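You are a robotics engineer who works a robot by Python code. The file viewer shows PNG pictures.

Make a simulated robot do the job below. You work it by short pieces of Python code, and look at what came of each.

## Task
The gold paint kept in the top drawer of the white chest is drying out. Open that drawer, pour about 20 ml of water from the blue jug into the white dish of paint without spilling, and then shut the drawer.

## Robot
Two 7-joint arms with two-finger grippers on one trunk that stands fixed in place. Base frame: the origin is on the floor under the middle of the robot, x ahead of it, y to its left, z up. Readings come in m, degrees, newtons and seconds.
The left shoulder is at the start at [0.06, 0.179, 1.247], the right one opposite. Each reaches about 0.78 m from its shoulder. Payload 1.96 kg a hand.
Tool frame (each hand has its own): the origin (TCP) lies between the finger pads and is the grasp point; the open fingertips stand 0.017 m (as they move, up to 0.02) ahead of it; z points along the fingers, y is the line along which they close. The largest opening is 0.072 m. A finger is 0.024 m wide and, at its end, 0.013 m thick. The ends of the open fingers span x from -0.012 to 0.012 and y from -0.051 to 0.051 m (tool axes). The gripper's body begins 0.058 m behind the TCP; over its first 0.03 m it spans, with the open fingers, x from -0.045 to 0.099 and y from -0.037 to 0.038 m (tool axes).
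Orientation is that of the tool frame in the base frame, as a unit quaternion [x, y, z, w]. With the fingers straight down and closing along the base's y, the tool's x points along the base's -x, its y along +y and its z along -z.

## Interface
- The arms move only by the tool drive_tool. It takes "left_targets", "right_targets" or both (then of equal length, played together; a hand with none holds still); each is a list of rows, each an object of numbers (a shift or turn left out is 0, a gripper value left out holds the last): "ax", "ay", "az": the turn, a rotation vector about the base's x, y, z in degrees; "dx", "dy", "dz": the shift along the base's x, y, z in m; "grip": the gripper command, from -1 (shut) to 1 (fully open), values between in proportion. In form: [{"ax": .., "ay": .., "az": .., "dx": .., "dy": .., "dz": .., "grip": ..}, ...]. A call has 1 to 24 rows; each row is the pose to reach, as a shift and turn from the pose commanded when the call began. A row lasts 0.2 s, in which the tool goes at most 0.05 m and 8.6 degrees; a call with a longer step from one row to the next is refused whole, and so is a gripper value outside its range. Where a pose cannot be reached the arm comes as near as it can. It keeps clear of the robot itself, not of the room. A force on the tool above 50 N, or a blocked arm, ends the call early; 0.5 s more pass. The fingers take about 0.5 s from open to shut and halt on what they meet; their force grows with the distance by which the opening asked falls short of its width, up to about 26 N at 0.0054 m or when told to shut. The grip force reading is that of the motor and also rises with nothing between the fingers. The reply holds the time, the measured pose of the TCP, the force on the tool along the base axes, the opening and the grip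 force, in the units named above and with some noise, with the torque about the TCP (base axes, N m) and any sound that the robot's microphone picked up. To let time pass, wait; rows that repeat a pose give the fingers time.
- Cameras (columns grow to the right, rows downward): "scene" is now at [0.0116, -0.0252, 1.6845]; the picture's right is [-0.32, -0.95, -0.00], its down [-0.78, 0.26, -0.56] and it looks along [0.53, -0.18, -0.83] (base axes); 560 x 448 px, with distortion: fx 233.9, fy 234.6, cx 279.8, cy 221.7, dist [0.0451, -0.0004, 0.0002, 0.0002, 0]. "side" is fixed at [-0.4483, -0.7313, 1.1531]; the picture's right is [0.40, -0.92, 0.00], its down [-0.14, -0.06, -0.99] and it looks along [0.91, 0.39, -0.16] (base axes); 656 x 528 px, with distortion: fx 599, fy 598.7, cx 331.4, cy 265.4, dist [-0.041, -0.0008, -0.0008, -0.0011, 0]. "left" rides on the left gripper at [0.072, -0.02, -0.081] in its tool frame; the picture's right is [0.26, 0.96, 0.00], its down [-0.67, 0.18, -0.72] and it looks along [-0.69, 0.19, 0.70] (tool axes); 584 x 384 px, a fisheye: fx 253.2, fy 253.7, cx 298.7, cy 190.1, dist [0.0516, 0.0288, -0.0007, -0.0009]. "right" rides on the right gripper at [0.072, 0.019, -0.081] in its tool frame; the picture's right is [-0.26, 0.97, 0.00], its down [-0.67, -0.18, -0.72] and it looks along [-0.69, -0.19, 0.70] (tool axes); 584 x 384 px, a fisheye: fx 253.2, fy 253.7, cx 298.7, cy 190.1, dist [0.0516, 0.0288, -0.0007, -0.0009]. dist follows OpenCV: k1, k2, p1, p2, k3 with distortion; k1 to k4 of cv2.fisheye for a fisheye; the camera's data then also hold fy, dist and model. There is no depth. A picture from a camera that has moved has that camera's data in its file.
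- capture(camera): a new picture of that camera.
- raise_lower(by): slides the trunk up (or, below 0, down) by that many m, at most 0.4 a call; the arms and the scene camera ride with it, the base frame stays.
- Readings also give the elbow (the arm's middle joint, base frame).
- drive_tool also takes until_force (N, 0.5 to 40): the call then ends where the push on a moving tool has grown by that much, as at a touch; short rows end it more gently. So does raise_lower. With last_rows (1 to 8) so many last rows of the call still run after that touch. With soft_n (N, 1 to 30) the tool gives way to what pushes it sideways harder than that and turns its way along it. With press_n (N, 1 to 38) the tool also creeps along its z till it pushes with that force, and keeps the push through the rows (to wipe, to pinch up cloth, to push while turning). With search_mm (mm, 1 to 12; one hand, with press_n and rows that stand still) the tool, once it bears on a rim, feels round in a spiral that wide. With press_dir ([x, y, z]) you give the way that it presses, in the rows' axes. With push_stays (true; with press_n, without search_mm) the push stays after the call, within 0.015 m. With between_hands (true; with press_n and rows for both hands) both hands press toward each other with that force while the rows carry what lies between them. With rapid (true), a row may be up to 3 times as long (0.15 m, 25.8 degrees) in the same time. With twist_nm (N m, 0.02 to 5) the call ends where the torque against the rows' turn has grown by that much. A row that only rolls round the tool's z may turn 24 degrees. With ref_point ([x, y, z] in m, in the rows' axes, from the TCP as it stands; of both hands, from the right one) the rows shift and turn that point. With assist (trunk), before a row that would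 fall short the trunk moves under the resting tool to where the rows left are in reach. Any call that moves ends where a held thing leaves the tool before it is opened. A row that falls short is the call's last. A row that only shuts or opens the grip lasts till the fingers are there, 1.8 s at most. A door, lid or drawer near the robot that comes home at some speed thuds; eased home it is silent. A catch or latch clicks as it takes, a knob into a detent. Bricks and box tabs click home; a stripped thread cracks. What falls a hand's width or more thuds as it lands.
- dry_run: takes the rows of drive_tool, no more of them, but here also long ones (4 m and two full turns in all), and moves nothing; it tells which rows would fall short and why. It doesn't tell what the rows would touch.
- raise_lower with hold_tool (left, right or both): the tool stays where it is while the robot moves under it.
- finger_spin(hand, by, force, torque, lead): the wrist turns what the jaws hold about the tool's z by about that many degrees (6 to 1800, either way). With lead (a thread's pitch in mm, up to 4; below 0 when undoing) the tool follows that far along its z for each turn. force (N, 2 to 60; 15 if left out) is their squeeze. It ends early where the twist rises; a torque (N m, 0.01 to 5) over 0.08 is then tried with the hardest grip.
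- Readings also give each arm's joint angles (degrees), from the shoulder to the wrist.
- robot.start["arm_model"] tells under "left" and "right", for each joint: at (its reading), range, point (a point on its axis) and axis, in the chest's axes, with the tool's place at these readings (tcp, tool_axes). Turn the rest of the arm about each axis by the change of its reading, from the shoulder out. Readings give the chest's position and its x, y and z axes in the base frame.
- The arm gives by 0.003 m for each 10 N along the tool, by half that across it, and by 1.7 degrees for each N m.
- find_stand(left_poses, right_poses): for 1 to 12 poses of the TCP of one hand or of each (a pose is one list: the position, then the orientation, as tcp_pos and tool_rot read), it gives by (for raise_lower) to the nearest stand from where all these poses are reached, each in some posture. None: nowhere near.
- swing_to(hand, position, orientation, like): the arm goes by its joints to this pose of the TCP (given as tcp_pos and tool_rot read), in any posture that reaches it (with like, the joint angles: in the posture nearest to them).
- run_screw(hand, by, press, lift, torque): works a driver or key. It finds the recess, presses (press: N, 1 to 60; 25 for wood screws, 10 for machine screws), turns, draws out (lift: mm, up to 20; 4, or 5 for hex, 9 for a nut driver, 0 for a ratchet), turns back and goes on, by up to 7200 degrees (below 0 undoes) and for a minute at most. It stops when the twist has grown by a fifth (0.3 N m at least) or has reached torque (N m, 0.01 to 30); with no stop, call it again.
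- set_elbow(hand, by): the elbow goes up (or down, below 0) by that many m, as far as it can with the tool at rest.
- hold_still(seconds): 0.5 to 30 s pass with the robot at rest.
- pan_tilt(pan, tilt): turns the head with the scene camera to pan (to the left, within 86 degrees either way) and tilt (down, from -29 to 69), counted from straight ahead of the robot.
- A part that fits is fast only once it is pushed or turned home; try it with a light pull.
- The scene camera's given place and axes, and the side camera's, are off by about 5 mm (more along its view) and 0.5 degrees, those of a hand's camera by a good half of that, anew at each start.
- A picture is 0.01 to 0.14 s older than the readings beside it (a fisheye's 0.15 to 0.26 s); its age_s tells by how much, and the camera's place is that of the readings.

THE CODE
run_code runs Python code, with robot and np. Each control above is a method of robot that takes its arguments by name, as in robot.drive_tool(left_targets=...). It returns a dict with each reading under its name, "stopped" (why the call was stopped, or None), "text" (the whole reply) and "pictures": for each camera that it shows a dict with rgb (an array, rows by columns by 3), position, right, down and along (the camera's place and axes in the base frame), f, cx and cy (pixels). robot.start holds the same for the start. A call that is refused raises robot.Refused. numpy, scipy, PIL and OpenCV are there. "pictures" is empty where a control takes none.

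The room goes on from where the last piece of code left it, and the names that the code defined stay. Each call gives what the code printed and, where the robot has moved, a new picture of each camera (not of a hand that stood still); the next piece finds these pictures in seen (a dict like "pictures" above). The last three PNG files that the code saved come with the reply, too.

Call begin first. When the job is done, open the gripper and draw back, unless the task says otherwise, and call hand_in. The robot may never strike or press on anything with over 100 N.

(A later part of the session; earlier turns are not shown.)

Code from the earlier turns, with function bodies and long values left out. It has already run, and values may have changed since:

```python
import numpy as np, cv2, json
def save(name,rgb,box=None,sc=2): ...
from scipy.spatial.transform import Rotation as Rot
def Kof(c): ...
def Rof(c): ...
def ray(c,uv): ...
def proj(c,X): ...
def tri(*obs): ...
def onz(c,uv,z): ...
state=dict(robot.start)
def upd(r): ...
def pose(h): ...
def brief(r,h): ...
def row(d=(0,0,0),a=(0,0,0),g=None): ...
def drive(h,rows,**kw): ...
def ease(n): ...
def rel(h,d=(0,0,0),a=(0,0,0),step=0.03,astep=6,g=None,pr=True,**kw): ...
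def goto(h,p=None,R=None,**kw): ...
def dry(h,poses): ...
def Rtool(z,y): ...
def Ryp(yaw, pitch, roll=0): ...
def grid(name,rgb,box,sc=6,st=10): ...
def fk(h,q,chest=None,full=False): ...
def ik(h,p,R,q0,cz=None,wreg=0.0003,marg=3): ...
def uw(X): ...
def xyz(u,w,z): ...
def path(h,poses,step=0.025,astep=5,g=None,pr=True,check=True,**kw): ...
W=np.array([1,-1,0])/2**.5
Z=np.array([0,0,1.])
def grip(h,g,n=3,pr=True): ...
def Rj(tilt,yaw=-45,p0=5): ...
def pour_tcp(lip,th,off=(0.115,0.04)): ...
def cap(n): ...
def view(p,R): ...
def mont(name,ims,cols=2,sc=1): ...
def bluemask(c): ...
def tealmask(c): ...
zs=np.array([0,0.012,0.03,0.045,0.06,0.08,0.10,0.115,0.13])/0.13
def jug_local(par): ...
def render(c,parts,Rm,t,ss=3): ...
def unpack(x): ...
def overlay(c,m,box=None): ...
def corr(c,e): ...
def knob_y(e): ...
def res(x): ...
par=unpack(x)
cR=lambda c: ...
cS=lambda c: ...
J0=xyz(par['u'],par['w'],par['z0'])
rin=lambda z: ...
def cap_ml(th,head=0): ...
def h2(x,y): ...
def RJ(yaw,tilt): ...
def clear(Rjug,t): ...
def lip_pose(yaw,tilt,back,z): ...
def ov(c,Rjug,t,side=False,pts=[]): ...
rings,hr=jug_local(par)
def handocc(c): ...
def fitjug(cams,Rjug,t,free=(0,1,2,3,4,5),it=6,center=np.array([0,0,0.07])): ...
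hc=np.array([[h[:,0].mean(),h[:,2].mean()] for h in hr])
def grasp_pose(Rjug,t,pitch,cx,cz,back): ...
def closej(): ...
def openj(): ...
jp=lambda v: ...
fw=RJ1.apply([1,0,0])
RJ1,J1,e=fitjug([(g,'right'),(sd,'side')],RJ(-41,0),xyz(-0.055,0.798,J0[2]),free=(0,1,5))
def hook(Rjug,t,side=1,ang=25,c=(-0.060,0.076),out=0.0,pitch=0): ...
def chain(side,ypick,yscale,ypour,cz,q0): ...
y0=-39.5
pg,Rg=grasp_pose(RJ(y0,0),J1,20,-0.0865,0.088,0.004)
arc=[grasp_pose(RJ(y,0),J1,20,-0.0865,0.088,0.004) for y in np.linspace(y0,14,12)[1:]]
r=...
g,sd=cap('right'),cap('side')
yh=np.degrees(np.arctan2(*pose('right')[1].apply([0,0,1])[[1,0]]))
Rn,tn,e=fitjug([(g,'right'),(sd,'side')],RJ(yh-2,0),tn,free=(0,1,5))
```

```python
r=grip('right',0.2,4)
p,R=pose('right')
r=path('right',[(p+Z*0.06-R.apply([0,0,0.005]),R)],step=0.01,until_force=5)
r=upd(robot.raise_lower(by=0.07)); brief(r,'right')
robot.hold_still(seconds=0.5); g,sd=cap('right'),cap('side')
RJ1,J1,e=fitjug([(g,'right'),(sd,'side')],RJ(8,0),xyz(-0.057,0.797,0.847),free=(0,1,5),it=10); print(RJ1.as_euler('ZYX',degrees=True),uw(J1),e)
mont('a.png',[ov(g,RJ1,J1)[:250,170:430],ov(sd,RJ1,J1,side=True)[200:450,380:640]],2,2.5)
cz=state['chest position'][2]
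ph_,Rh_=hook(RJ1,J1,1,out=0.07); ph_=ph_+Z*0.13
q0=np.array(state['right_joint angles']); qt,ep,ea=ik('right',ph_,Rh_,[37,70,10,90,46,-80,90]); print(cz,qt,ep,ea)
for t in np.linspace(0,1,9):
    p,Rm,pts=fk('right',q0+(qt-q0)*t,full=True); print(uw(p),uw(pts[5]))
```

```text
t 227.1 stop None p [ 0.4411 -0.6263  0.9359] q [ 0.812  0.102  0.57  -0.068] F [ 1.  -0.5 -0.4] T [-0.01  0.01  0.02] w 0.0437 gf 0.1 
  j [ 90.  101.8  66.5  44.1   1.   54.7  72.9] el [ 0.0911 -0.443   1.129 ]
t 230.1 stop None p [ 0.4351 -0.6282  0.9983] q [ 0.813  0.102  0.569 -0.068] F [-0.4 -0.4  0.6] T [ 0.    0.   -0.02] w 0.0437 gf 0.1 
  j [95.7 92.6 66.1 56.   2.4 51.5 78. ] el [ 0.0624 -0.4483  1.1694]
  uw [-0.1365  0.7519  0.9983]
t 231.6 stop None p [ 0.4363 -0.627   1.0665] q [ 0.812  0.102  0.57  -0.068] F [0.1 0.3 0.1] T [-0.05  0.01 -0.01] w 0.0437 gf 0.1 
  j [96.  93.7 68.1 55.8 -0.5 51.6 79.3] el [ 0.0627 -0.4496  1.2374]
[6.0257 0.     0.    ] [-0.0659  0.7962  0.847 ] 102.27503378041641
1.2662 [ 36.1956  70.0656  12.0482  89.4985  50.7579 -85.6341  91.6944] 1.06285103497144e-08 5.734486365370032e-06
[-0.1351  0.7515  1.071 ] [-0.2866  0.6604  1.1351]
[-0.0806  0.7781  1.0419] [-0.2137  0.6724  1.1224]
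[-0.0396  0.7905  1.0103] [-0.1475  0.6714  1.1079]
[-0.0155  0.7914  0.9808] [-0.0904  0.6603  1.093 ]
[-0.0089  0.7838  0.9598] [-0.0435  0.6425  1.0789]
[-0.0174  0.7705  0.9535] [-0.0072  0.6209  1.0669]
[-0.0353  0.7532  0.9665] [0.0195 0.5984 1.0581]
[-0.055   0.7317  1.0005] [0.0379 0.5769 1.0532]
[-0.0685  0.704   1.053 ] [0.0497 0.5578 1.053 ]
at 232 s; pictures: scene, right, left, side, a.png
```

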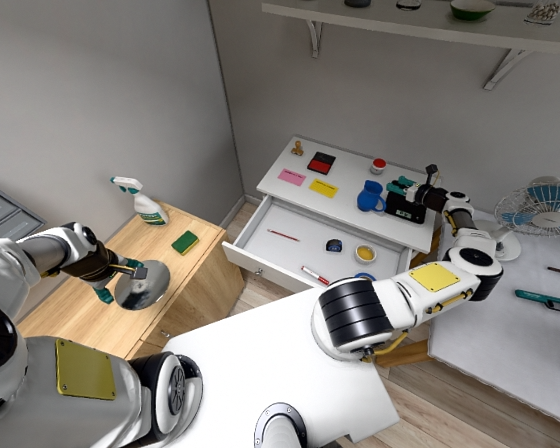

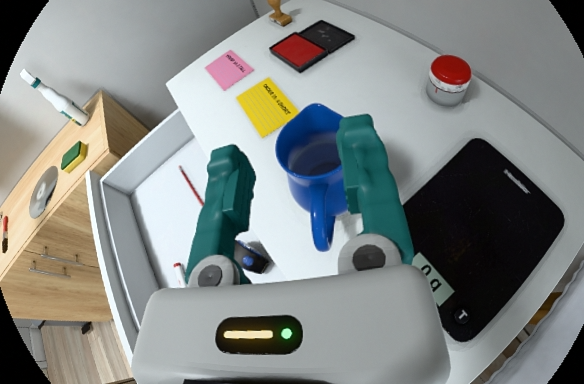

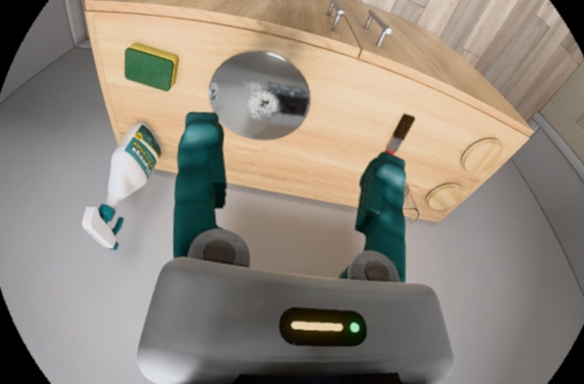

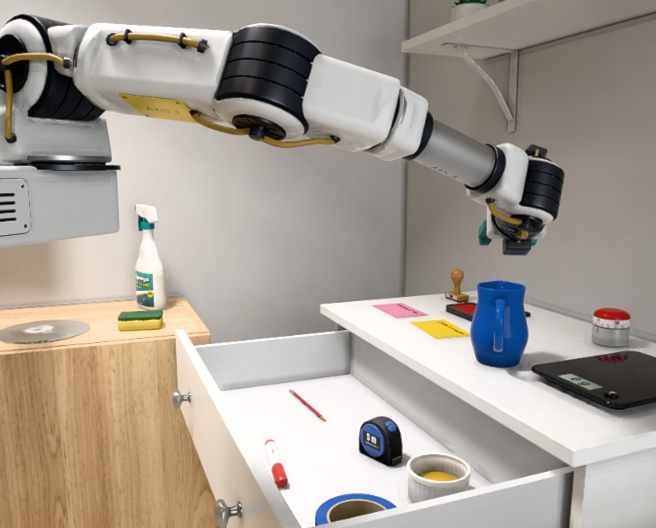

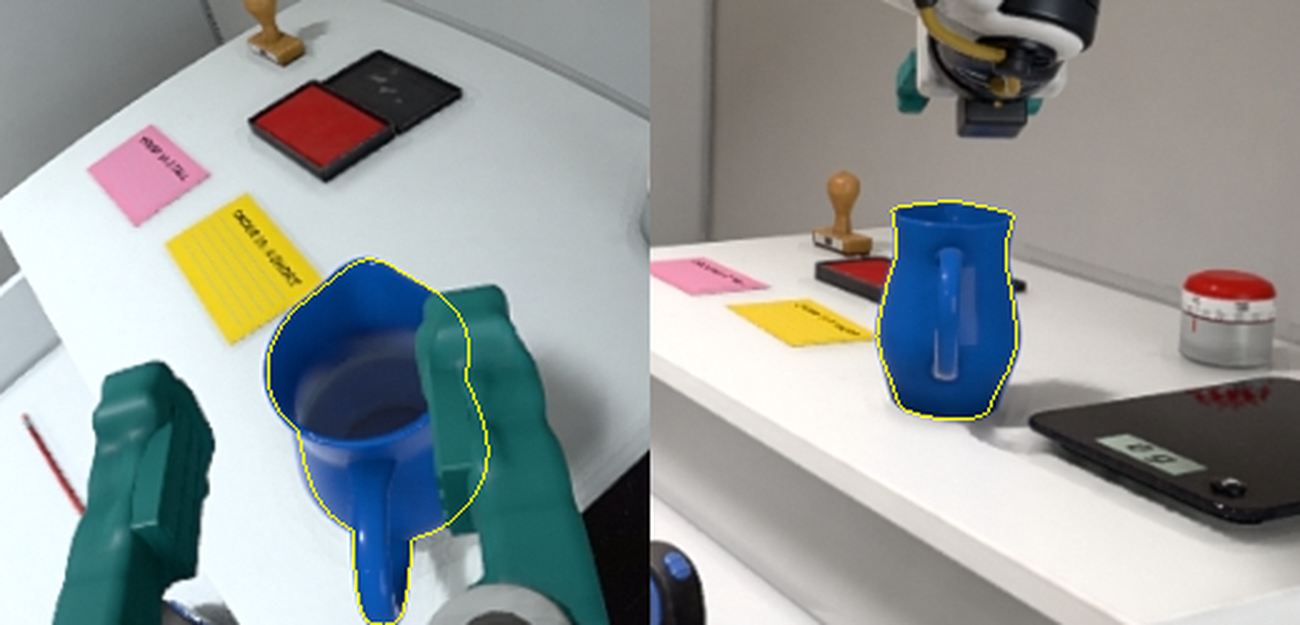

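```python
r=upd(robot.raise_lower(by=0.12)); cz=state['chest position'][2]
q0=np.array(state['right_joint angles']); p0,R0=pose('right')
way=[]
for t in np.linspace(0,1,9)[1:]:
    p,Rm=fk('right',q0+(qt-q0)*t); p=p-W*0.05*np.sin(np.pi*t); p[2]=max(p[2],1.14); way.append((p,Rot.from_matrix(Rm))); print(uw(p))
r=path('right',way,step=0.02,astep=5)
```

```text
[-0.0821  0.7585  1.1595]
[-0.0415  0.7547  1.14  ]
[-0.0176  0.7448  1.14  ]
[-0.0111  0.7335  1.14  ]
[-0.0194  0.7241  1.14  ]
[-0.037   0.7176  1.14  ]
[-0.0563  0.7123  1.14  ]
[-0.0693  0.7038  1.1696]
t 241.1 stop None p [ 0.4474 -0.5455  1.1709] q [ 0.698 -0.114  0.193  0.68 ] F [-0.5  0.1 -0.1] T [ 0.03 -0.03 -0.01] w 0.0437 gf 0.0 
  j [ 42.   71.1  18.4  90.9  44.8 -89.4  89.7] el [ 0.2647 -0.349   1.4454]
  uw [-0.0694  0.7021  1.1709]
at 241 s; pictures: scene, right, left, side
```

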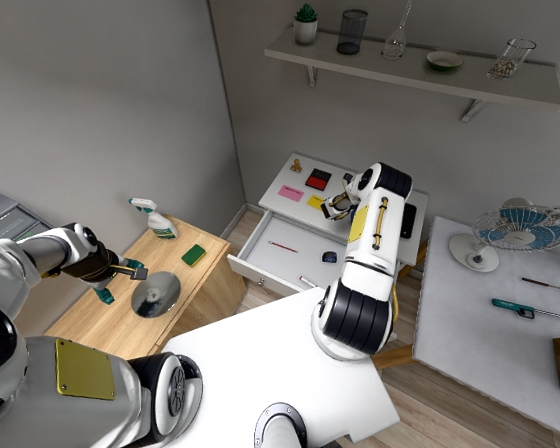

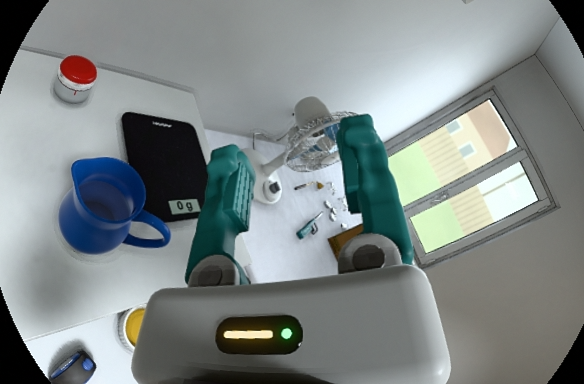

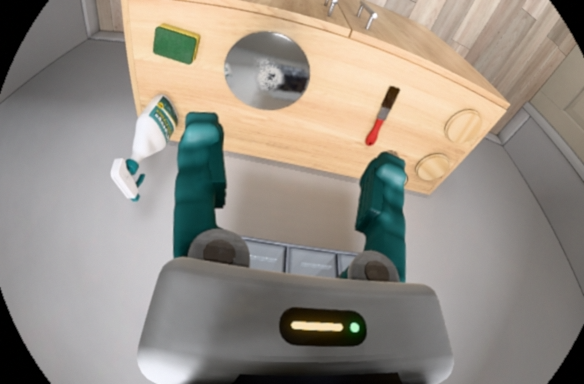

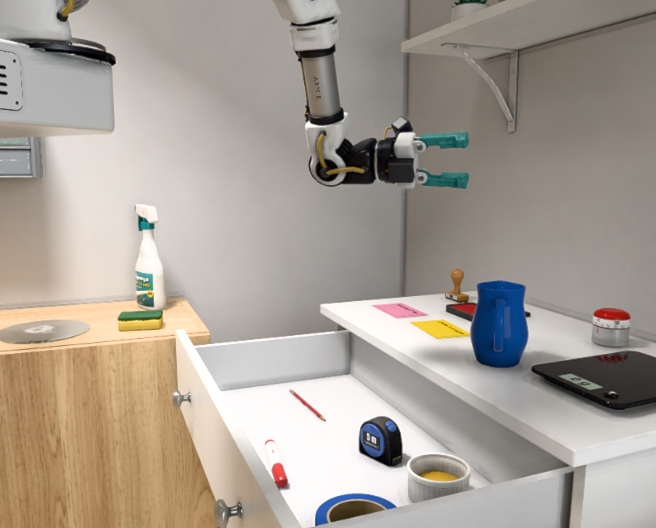

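```python
def gw(w): return w/0.036-1
r=grip('right',gw(0.022),4,pr=False); sA=cap('side'); gA=cap('right'); print(r['right_width'])
r=grip('right',gw(0.004),4,pr=False); sB=cap('side'); print(r['right_width'])
mont('b.png',[sA['rgb'][115:200,385:485],sB['rgb'][115:200,385:485]],2,7)
r=upd(robot.raise_lower(by=-0.17)); brief(r,'right')
r=upd(robot.raise_lower(by=-0.07,until_force=5)); brief(r,'right'); print(r['chest position'])
r=goto('right',*hook(RJ1,J1,1,out=0.05),step=0.008,until_force=3)
robot.hold_still(seconds=0.5); g,sd=cap('right'),cap('side')
save('a.png',ov(g,RJ1,J1),sc=2)
```

```text
0.0216
0.0033
t 246.6 stop None p [ 0.4472 -0.547   1.0009] q [ 0.699 -0.114  0.192  0.68 ] F [-0.3  0.1 -0.1] T [ 0.    0.01 -0.01] w 0.0033 gf 0.1 
  j [ 41.8  70.7  18.2  91.1  45.1 -89.1  89.7] el [ 0.2642 -0.3473  1.2733]
t 251.4 stop None p [ 0.4471 -0.5452  0.9299] q [ 0.699 -0.114  0.192  0.68 ] F [-0.1  0.6  0.5] T [ 0.02  0.02 -0.02] w 0.0033 gf 0.0 
  j [ 41.9  71.4  18.4  90.6  44.8 -89.4  89.7] el [ 0.2667 -0.3473  1.2032]
[0.0015, -0.0011, 1.1474]
t 252.8 stop None p [ 0.4513 -0.5656  0.9235] q [ 0.698 -0.117  0.189  0.681] F [ 0.3 -0.4 -0.1] T [0.03 0.01 0.  ] w 0.0033 gf 0.1 
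  j [ 42.4  74.   17.3  85.3  44.1 -86.5  88.3] el [ 0.2666 -0.3526  1.1921]
at 253 s; pictures: scene, right, left, side, b.png, a.png
```

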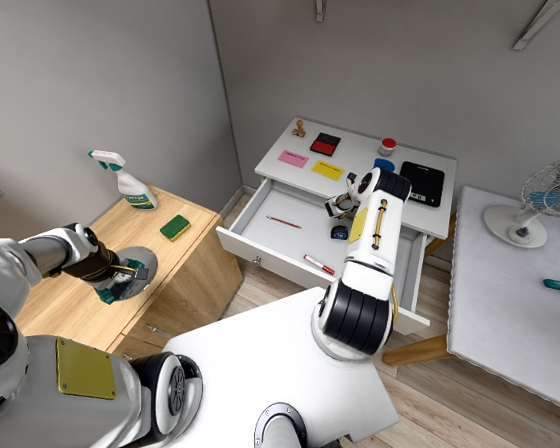

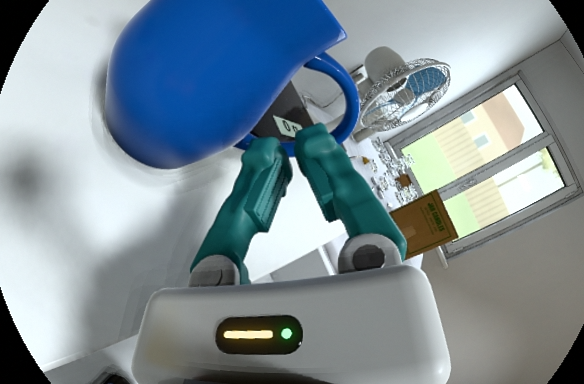

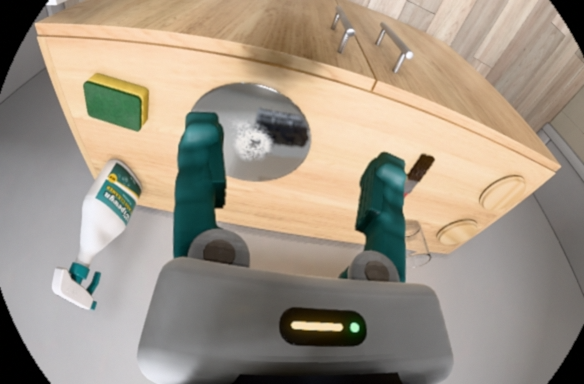

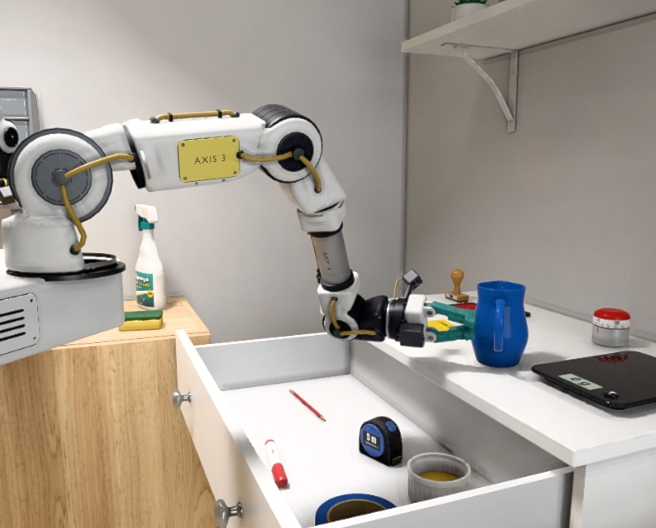

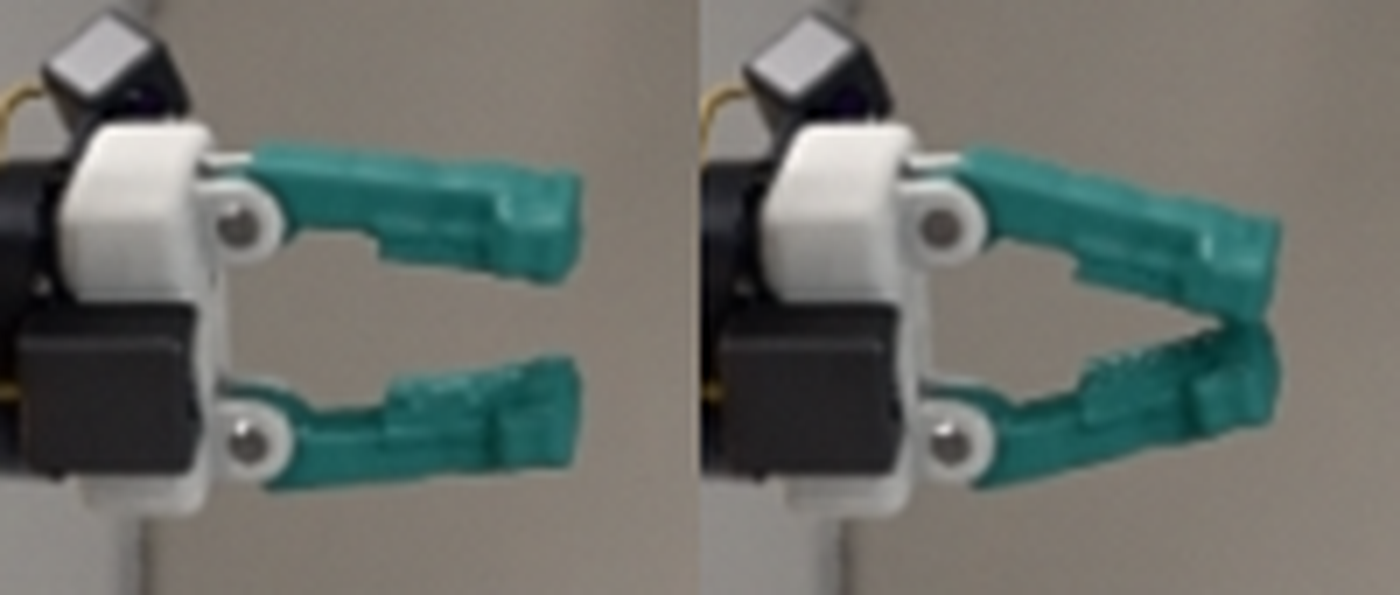

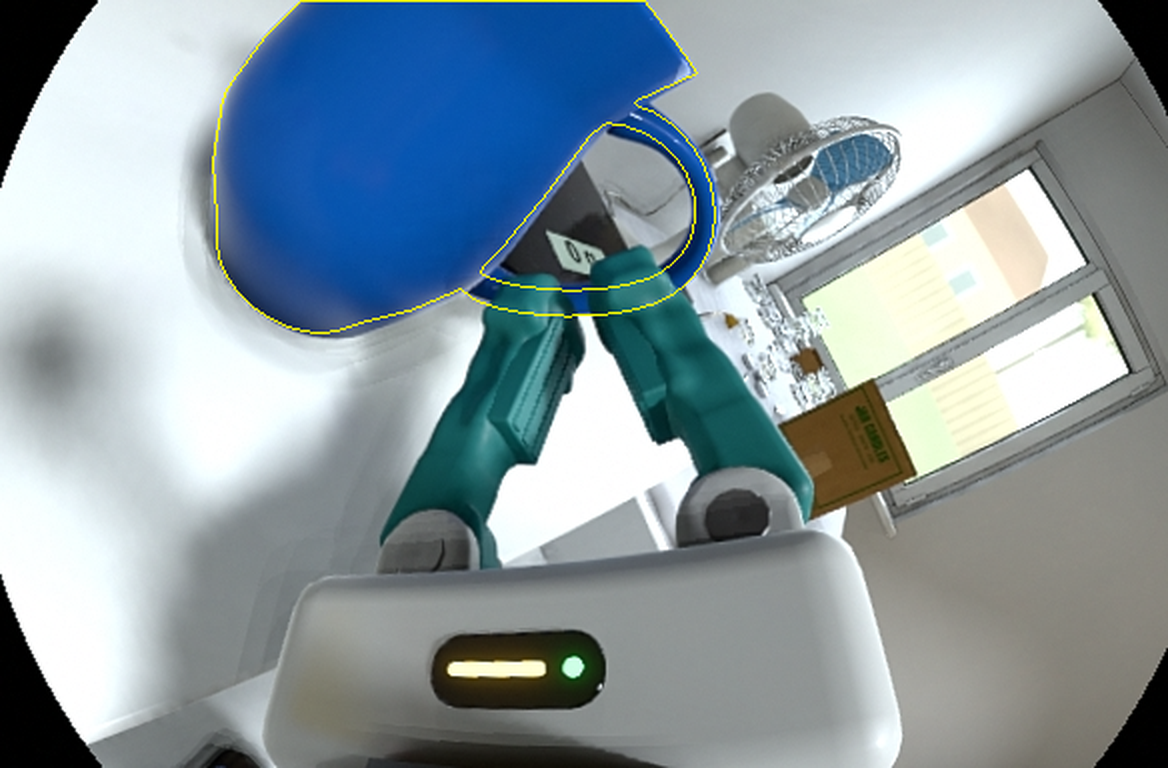

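```python
Rn,tn,e=fitjug([(g,'right'),(sd,'side')],RJ1,J1,free=(0,1,5),it=6); print(Rn.as_euler('ZYX',degrees=True),uw(tn),e); RJ1,J1=Rn,tn
import matplotlib; matplotlib.use('Agg'); import matplotlib.pyplot as plt
def rectify(c,Rjug,t,y=0):
    xs=np.arange(-0.10,-0.02,0.0002); zz=np.arange(0.13,0.02,-0.0002); XX,ZZ=np.meshgrid(xs,zz)
    px=proj(c,Rjug.apply(np.c_[XX.ravel(),np.full(XX.size,y),ZZ.ravel()])+t).astype(np.float32).reshape(*XX.shape,2)
    return cv2.remap(c['rgb'],px[...,0],px[...,1],cv2.INTER_CUBIC)
hc=np.array([[h[:,0].mean(),h[:,2].mean()] for h in hr])
def fingers2d(c,ang,w,half=0.007):
    a=np.radians(ang); ex=np.array([np.cos(a),np.sin(a)]); ey=np.array([-np.sin(a),np.cos(a)]); out=[]
    for s in (1,-1):
        y0,y1=w/2+0.002,w/2+0.0145; out.append(np.array([c+ex*i+ey*s*j for i,j in [(-half,y0),(half,y0),(half,y1),(-half,y1),(-half,y0)]]))
    return out
fig,ax=plt.subplots(1,2,figsize=(14,9))
for a_,im in zip(ax,[rectify(cR(g),RJ1,J1),rectify(cR(g),RJ1,J1)]):
    a_.imshow(im,extent=(-0.10,-0.02,0.02,0.13)); a_.plot(*hc.T,'y-'); zz=np.linspace(0.02,0.127,50); a_.plot(-np.interp(zz,zs*par['H'],par['r']),zz,'y-'); a_.grid()
for f in fingers2d(np.array([-0.060,0.076]),25,0.024): ax[0].plot(*f.T,'r')
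for f in fingers2d(np.array([-0.060,0.076]),25,0.004,0.012): ax[1].plot(*f.T,'r')
plt.tight_layout(); plt.savefig('a.png',dpi=90); plt.close()
```

```text
[8.1007 0.     0.    ] [-0.0678  0.7962  0.847 ] 440.07828191495156
Traceback (most recent call last):
  File "code48", line 3, in <module>
    import matplotlib; matplotlib.use('Agg'); import matplotlib.pyplot as plt
    ^^^^^^^^^^^^^^^^^
ModuleNotFoundError: No module named 'matplotlib'
at 253 s; pictures: none, as the robot has not moved
```

```python
def rectify(c,Rjug,t,y=0):
    xs=np.arange(-0.10,-0.02,0.000125); zz=np.arange(0.13,0.02,-0.000125); XX,ZZ=np.meshgrid(xs,zz)
    px=proj(c,Rjug.apply(np.c_[XX.ravel(),np.full(XX.size,y),ZZ.ravel()])+t).astype(np.float32).reshape(*XX.shape,2)
    return cv2.remap(np.ascontiguousarray(c['rgb']),px[...,0].copy(),px[...,1].copy(),cv2.INTER_CUBIC)
def pl(im,P,col,th=1): cv2.polylines(im,[np.c_[(P[:,0]+0.1)/0.000125,(0.13-P[:,1])/0.000125].astype(np.int32)],False,col,th)
hc=np.array([[h[:,0].mean(),h[:,2].mean()] for h in hr])
def fingers2d(c,ang,w,half=0.007):
    a=np.radians(ang); ex=np.array([np.cos(a),np.sin(a)]); ey=np.array([-np.sin(a),np.cos(a)]); out=[]
    for s in (1,-1):
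        y0,y1=w/2+0.002,w/2+0.0145; out.append(np.array([c+ex*i+ey*s*j for i,j in [(-half,y0),(half,y0),(half,y1),(-half,y1),(-half,y0)]]))
    return out
ims=[]
for (Rq,tq),(w_,hf) in zip([(RJ(6.03,0),xyz(-0.0659,0.7962,0.847)),(RJ1,J1)],[(0.024,0.007),(0.004,0.012)]):
    im=rectify(cR(g),Rq,tq); pl(im,hc,(255,255,0)); zz=np.linspace(0.02,0.127,50); pl(im,np.c_[-np.interp(zz,zs*par['H'],par['r']),zz],(255,255,0))
    for f in fingers2d(np.array([-0.060,0.076]),25,w_,hf): pl(im,f,(255,0,0),2)
    for x_ in np.arange(-0.1,-0.02,0.01):
        for z_ in np.arange(0.03,0.13,0.01): cv2.circle(im,(int((x_+.1)/.000125),int((.13-z_)/.000125)),2,(0,255,0),-1)
    ims.append(im)
mont('a.png',ims,2,1); save('b.png',ov(g,RJ1,J1),(80,0,420,220),3)
```

```text
at 253 s; pictures: a.png, b.png
```

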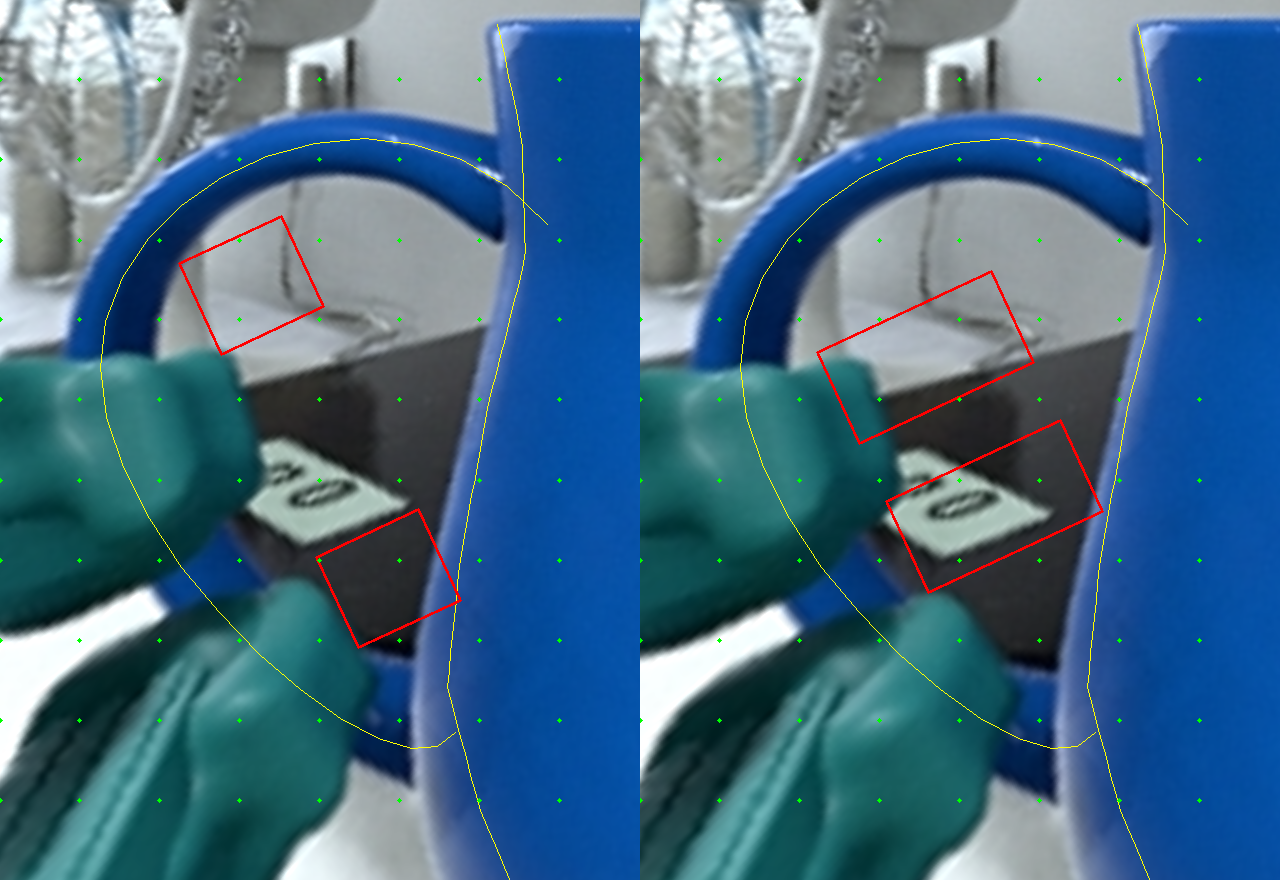

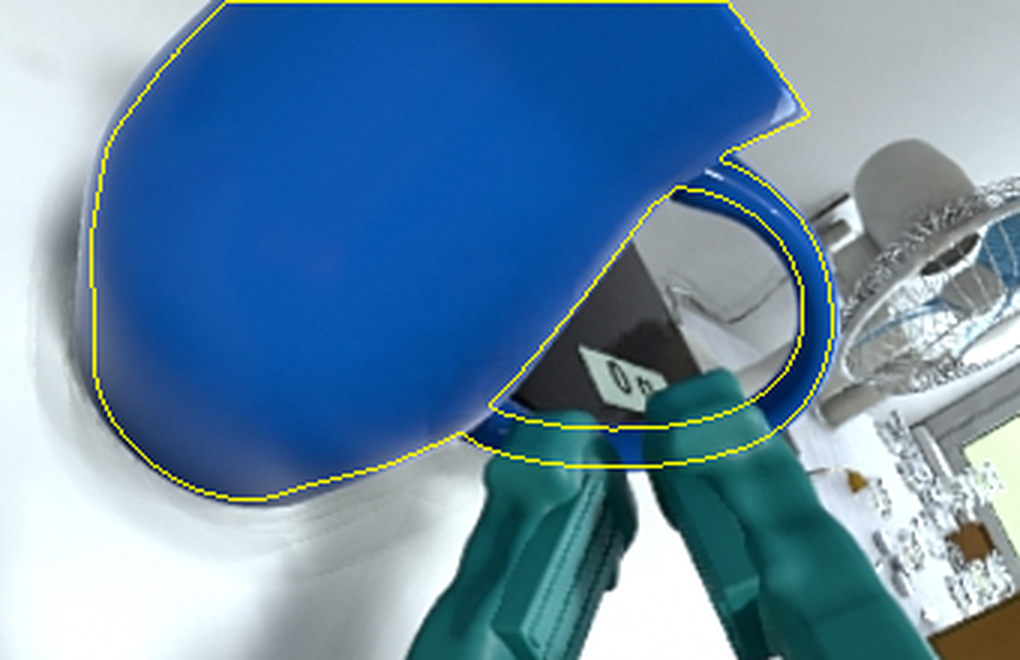

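```python
RJ1,J1=RJ(6.5,0),xyz(-0.0663,0.7962,0.847)
r=grip('right',-1,3,pr=False); print(r['right_width'],r['right_finger_force'])
CI=(-0.0605,0.082)
r=goto('right',*hook(RJ1,J1,1,ang=19,c=CI,out=0.032),step=0.006,astep=2,until_force=2.5); print(RJ1.inv().apply(pose('right')[0]-J1))
r=goto('right',*hook(RJ1,J1,1,ang=19,c=CI,out=0.015),step=0.003,until_force=2); print(RJ1.inv().apply(pose('right')[0]-J1))
r=drive('right',[row()]*4); print(RJ1.inv().apply(r['right_mean force']))
g=cap('right'); save('a.png',ov(g,RJ1,J1),(130,0,450,260),3)
```

```text
0.0 24.5
t 255.4 stop None p [ 0.4524 -0.5857  0.9283] q [ 0.702 -0.077  0.156  0.691] F [-0.3  0.2 -0.3] T [0.01 0.01 0.  ] w 0.0 gf 24.6 
  j [ 42.7  73.6  15.2  83.3  43.6 -83.3  82.2] el [ 0.265  -0.3525  1.1935]
[-0.0606  0.0312  0.0813]
t 257.3 stop None p [ 0.4537 -0.6007  0.9283] q [ 0.703 -0.076  0.157  0.69 ] F [0.2 0.8 0.1] T [ 0.   -0.01  0.01] w 0.0 gf 25.2 
  j [ 43.4  74.5  14.6  80.2  43.  -80.8  81.3] el [ 0.2618 -0.3561  1.1899]
[-0.061   0.0162  0.0813]
[-0.1185  0.2852 -0.13  ]
at 258 s; pictures: scene, right, side, a.png
```

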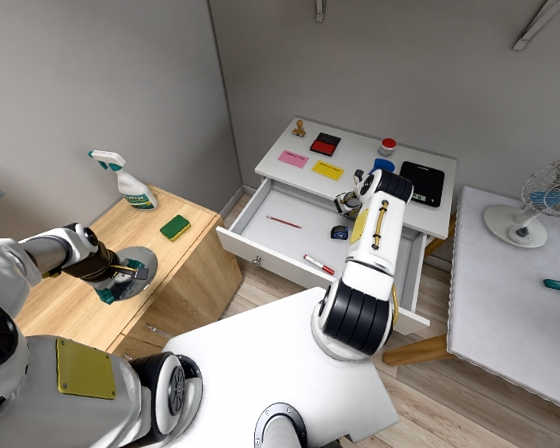

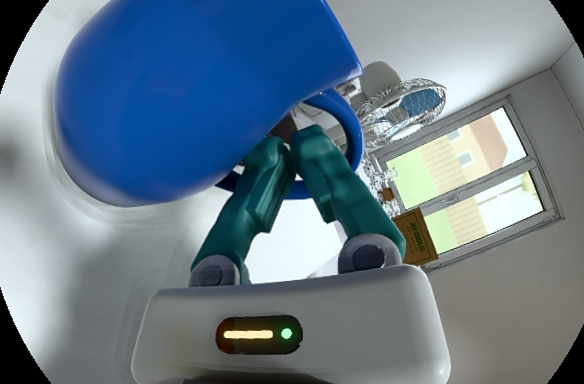

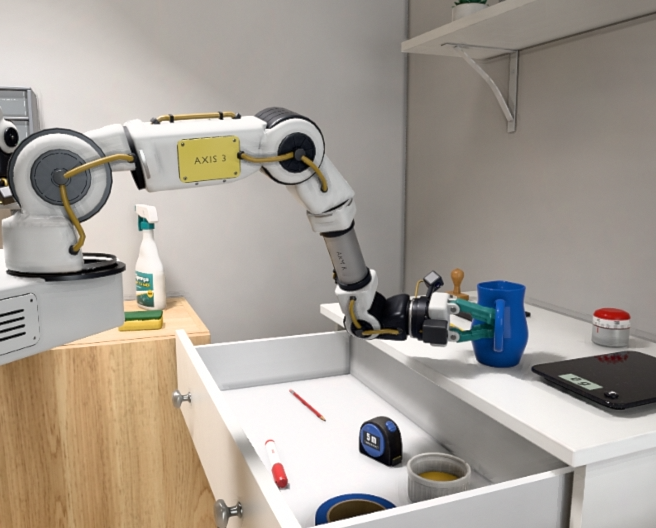

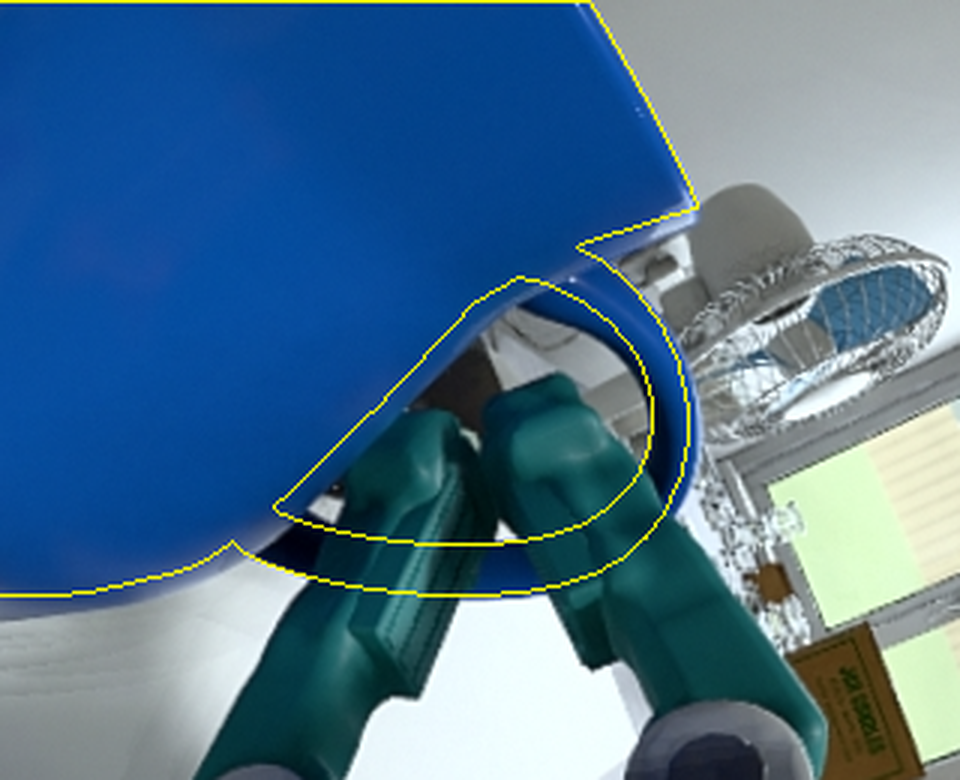

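```python
def mf(r,Rq=None): return (Rq or RJ1).inv().apply(r['right_mean force'])
r=drive('right',[row(RJ1.apply([-0.001,0,0.0005]))]*3)
for i in range(6):
    d=RJ1.apply([0,-0.004,0]); r=drive('right',[row(d*k) for k in (.33,.66,1,1,1,1,1,1)]); F=mf(r); print(RJ1.inv().apply(pose('right')[0]-J1),F)
    if np.linalg.norm(F)>1.0: break
g=cap('right'); sd=cap('side'); save('a.png',ov(g,RJ1,J1),(130,0,450,290),3); save('b.png',sd['rgb'],(420,260,540,375),8)
```

```text
[-0.062   0.0124  0.0816] [ 0.2427 -0.078  -0.06  ]
[-0.0605  0.0073  0.0832] [-0.0042 -0.3015  0.01  ]
[-0.062   0.0037  0.082 ] [-0.1177 -0.2382 -0.21  ]
[-0.0609  0.0002  0.0818] [ 0.2248  0.2059 -0.2   ]
[-0.0617 -0.0043  0.082 ] [-0.0141 -0.3003  0.01  ]
[-0.0611 -0.0088  0.0824] [-0.0104 -0.18   -0.08  ]
at 269 s; pictures: scene, right, side, a.png, b.png
```

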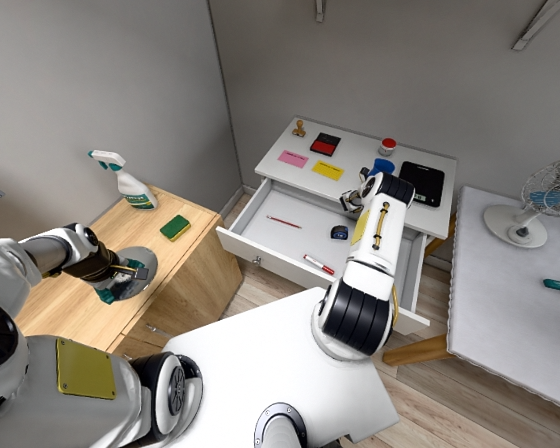

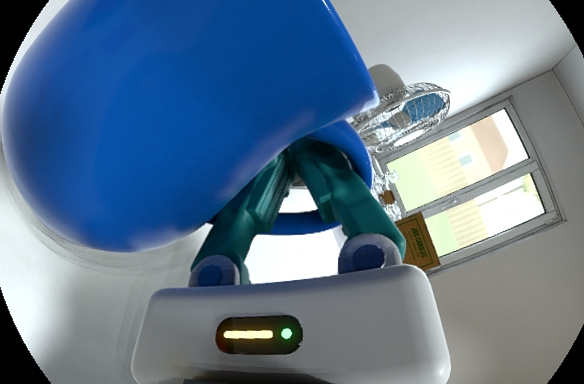

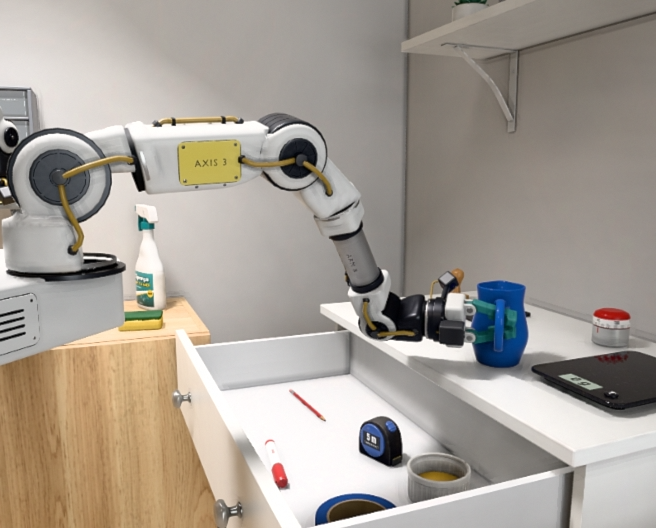

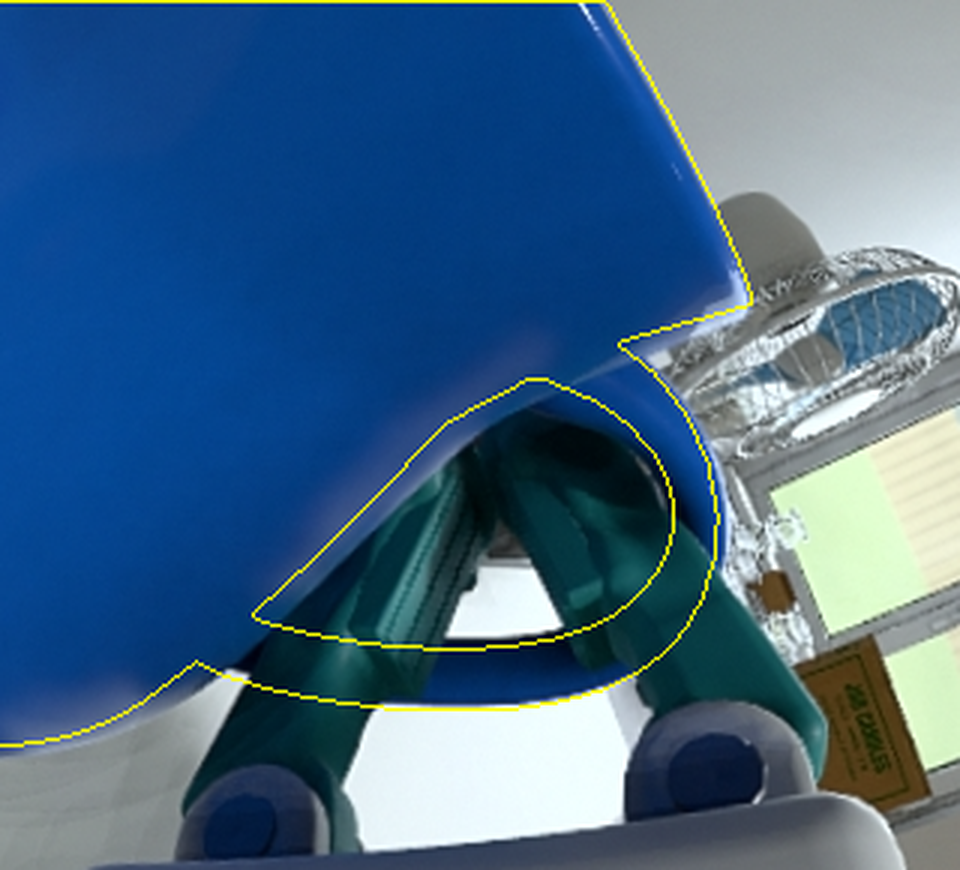

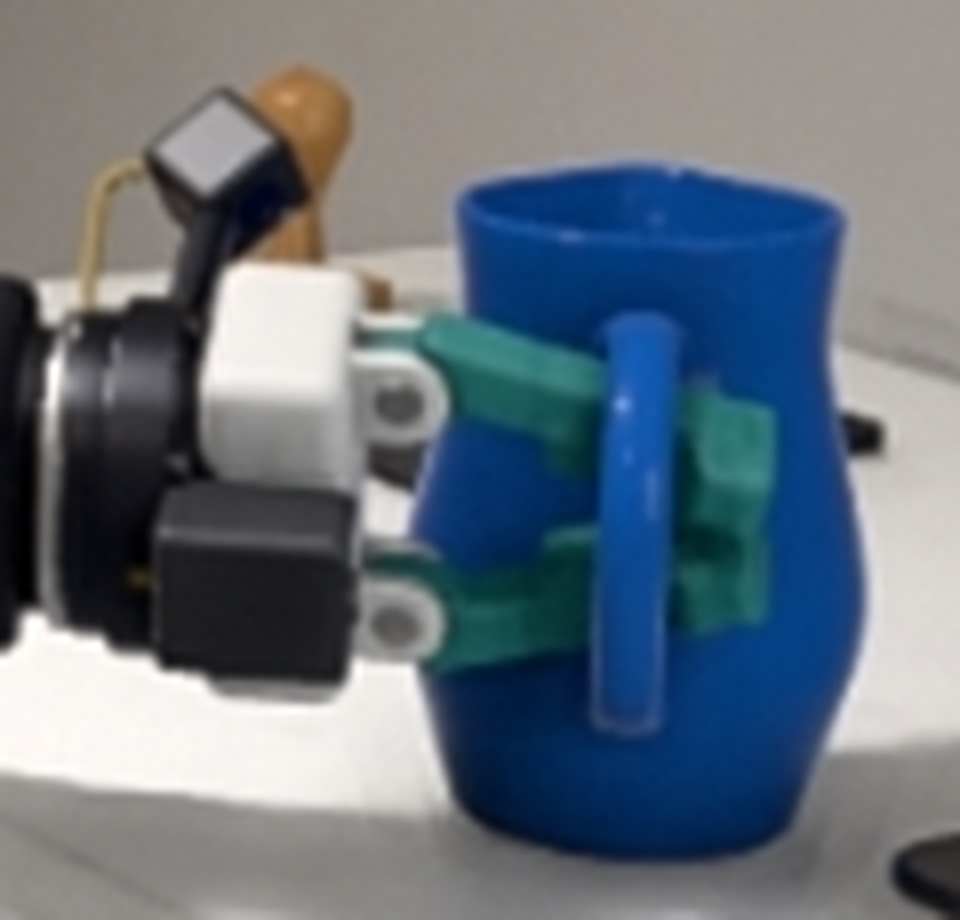

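```python
r=drive('right',[row(RJ1.apply([0.001,0,-0.0035])*k) for k in (.5,1,1,1,1,1)]); print(mf(r))
for w_ in (0.008,0.013,0.017,0.0205,0.024,0.0275):
    r=drive('right',[row(g=gw(w_))]*3); r=drive('right',[row()]*5); F=mf(r); print(w_,r['right_width'],r['right_finger_force'],F,r['stopped'])
    if np.linalg.norm(F)>1.5 or abs(r['right_finger_force'])>3: break
g=cap('right'); sd=cap('side'); save('a.png',ov(g,RJ1,J1),(130,0,450,290),3); save('b.png',sd['rgb'],(420,260,540,375),8)
```

```text
[ 0.0053  0.3114 -0.36  ]
0.008 0.008 0.1 [-0.1177 -0.2382  0.21  ] None
0.013 0.0131 0.2 [0.0289 0.0772 0.04  ] None
0.017 0.0168 0.0 [-0.3389  0.0286 -0.21  ] None
0.0205 0.0198 0.0 [ 0.9091  0.4701 -2.69  ] None
at 279 s; pictures: scene, right, side, a.png, b.png
```

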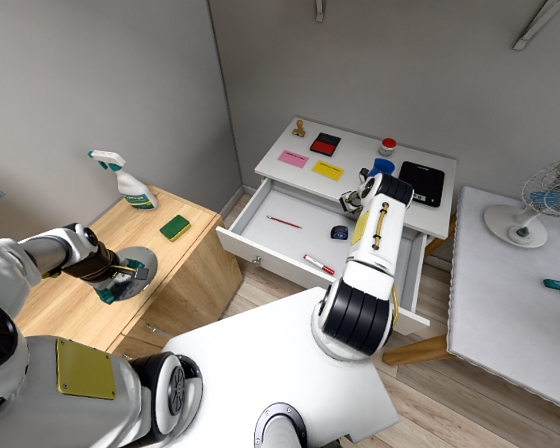

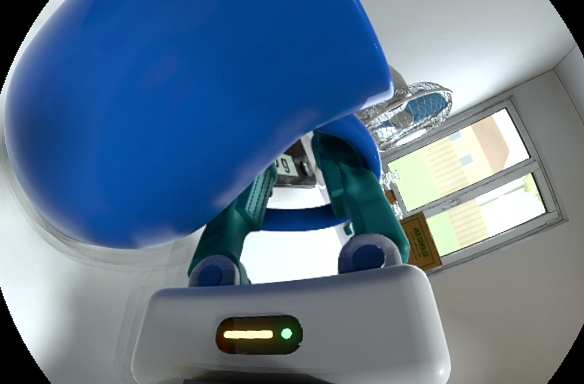

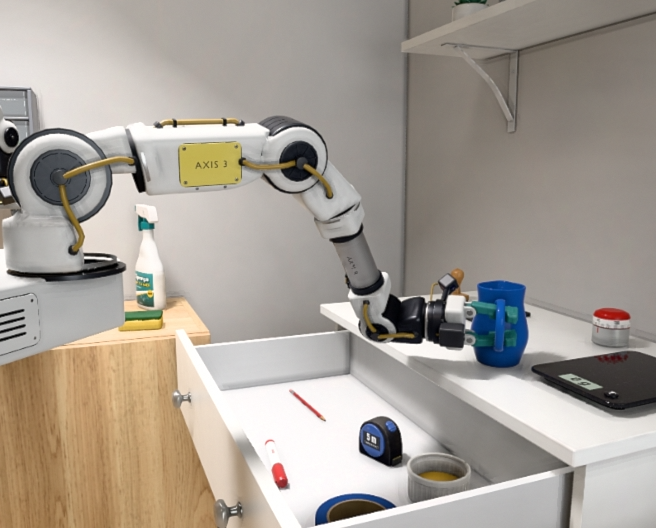

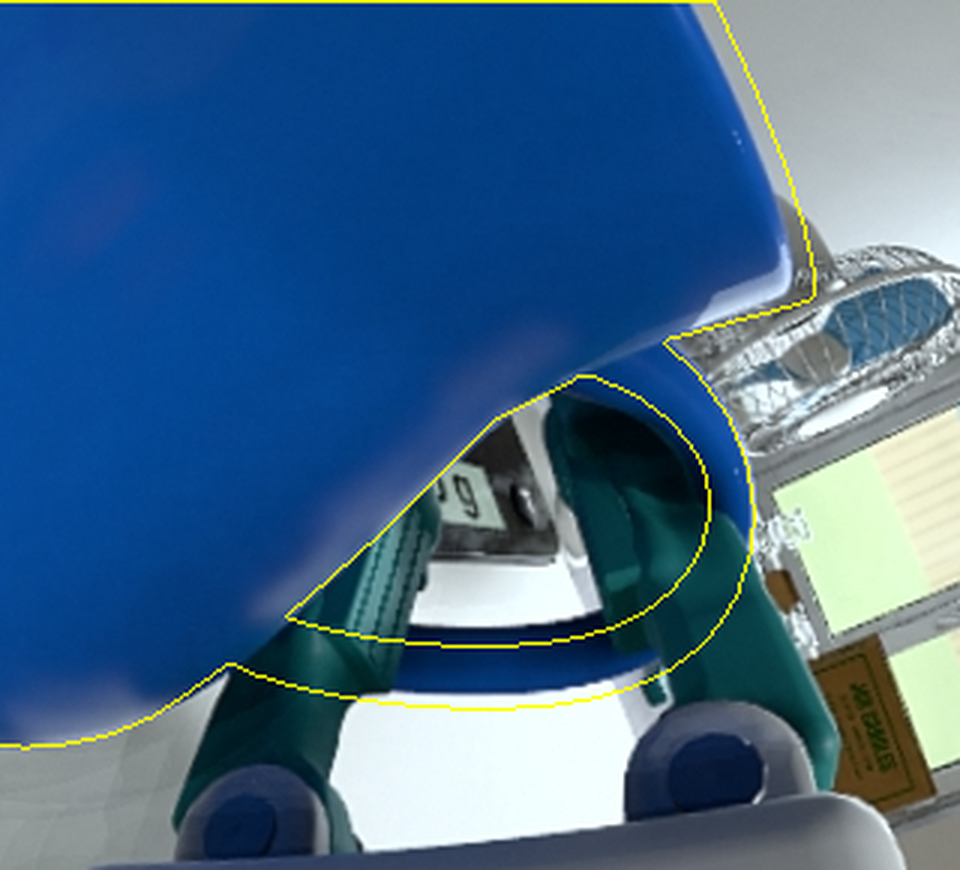

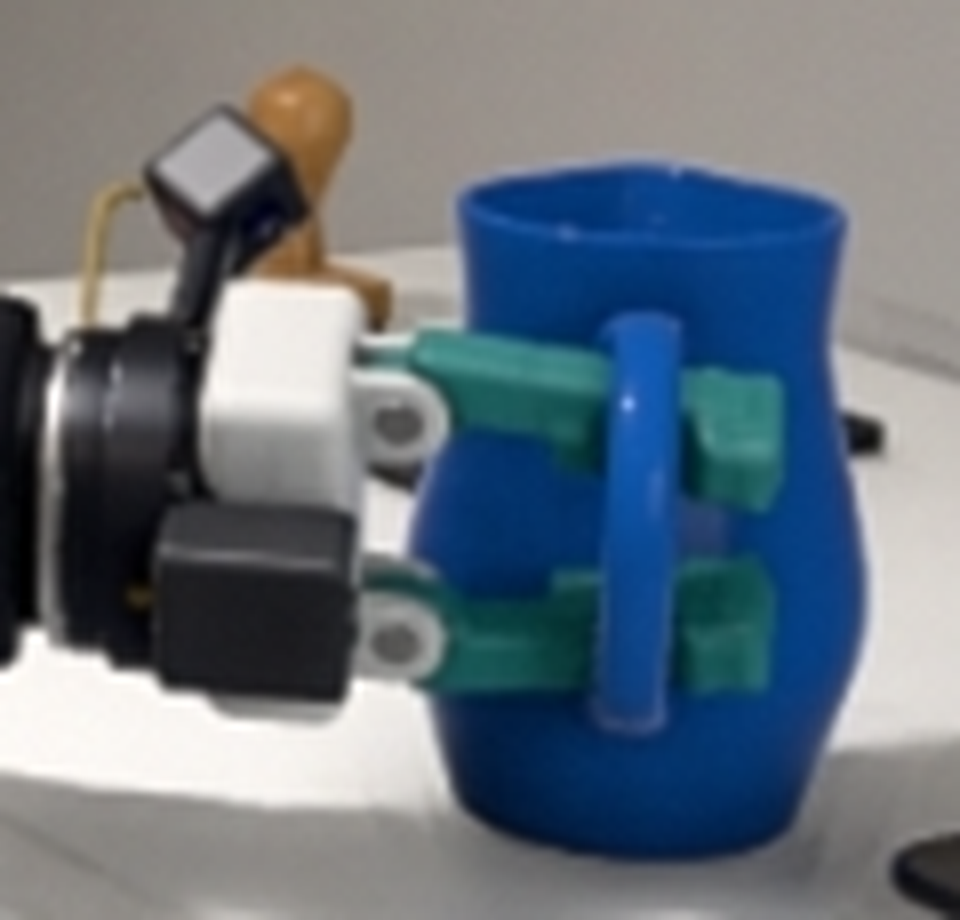

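```python
for w_ in (0.0245,0.0285):
    r=drive('right',[row(g=gw(w_))]*3); r=drive('right',[row()]*5); F=mf(r); print(w_,r['right_width'],r['right_finger_force'],F,r['stopped'])
g0=cap('right'); s0=cap('side'); hook0=pose('right')
for i in range(4):
    r=drive('right',[row(Z*0.001*k) for k in (1,2,3,3,3,3,3,3)]); print(mf(r),RJ1.inv().apply(r['right_torque']),r['right_tcp_pos'],r['right_width'],r['right_finger_force'],r['stopped'])
    if r['stopped']: break
g1=cap('right'); s1=cap('side')
mont('a.png',[g0['rgb'][:290,:450],g1['rgb'][:290,:450]],2,1.6)
mont('b.png',[s0['rgb'][250:380,420:550],s1['rgb'][250:380,420:550]],2,5)
```

```text
0.0245 0.0224 0.0 [-0.0807 -0.4437 -2.79  ] None
0.0285 0.0213 0.1 [ 0.147   0.0537 -5.33  ] None
[ 0.1425  0.014  -5.22  ] [-0.0268  0.2949  0.03  ] [0.4574, -0.6258, 0.9266] 0.0213 0.1 None
[ 0.1775 -0.1209 -5.44  ] [-0.0367  0.2961 -0.02  ] [0.4578, -0.6255, 0.9302] 0.0213 0.1 None
[-0.0885 -0.0704 -5.21  ] [-0.0101  0.3534  0.    ] [0.4576, -0.6258, 0.9328] 0.0213 0.0 None
[-0.0327  0.1547 -5.46  ] [-0.0379  0.2861  0.02  ] [0.4571, -0.6265, 0.9374] 0.0213 0.1 None
at 299 s; pictures: scene, right, side, a.png, b.png
```

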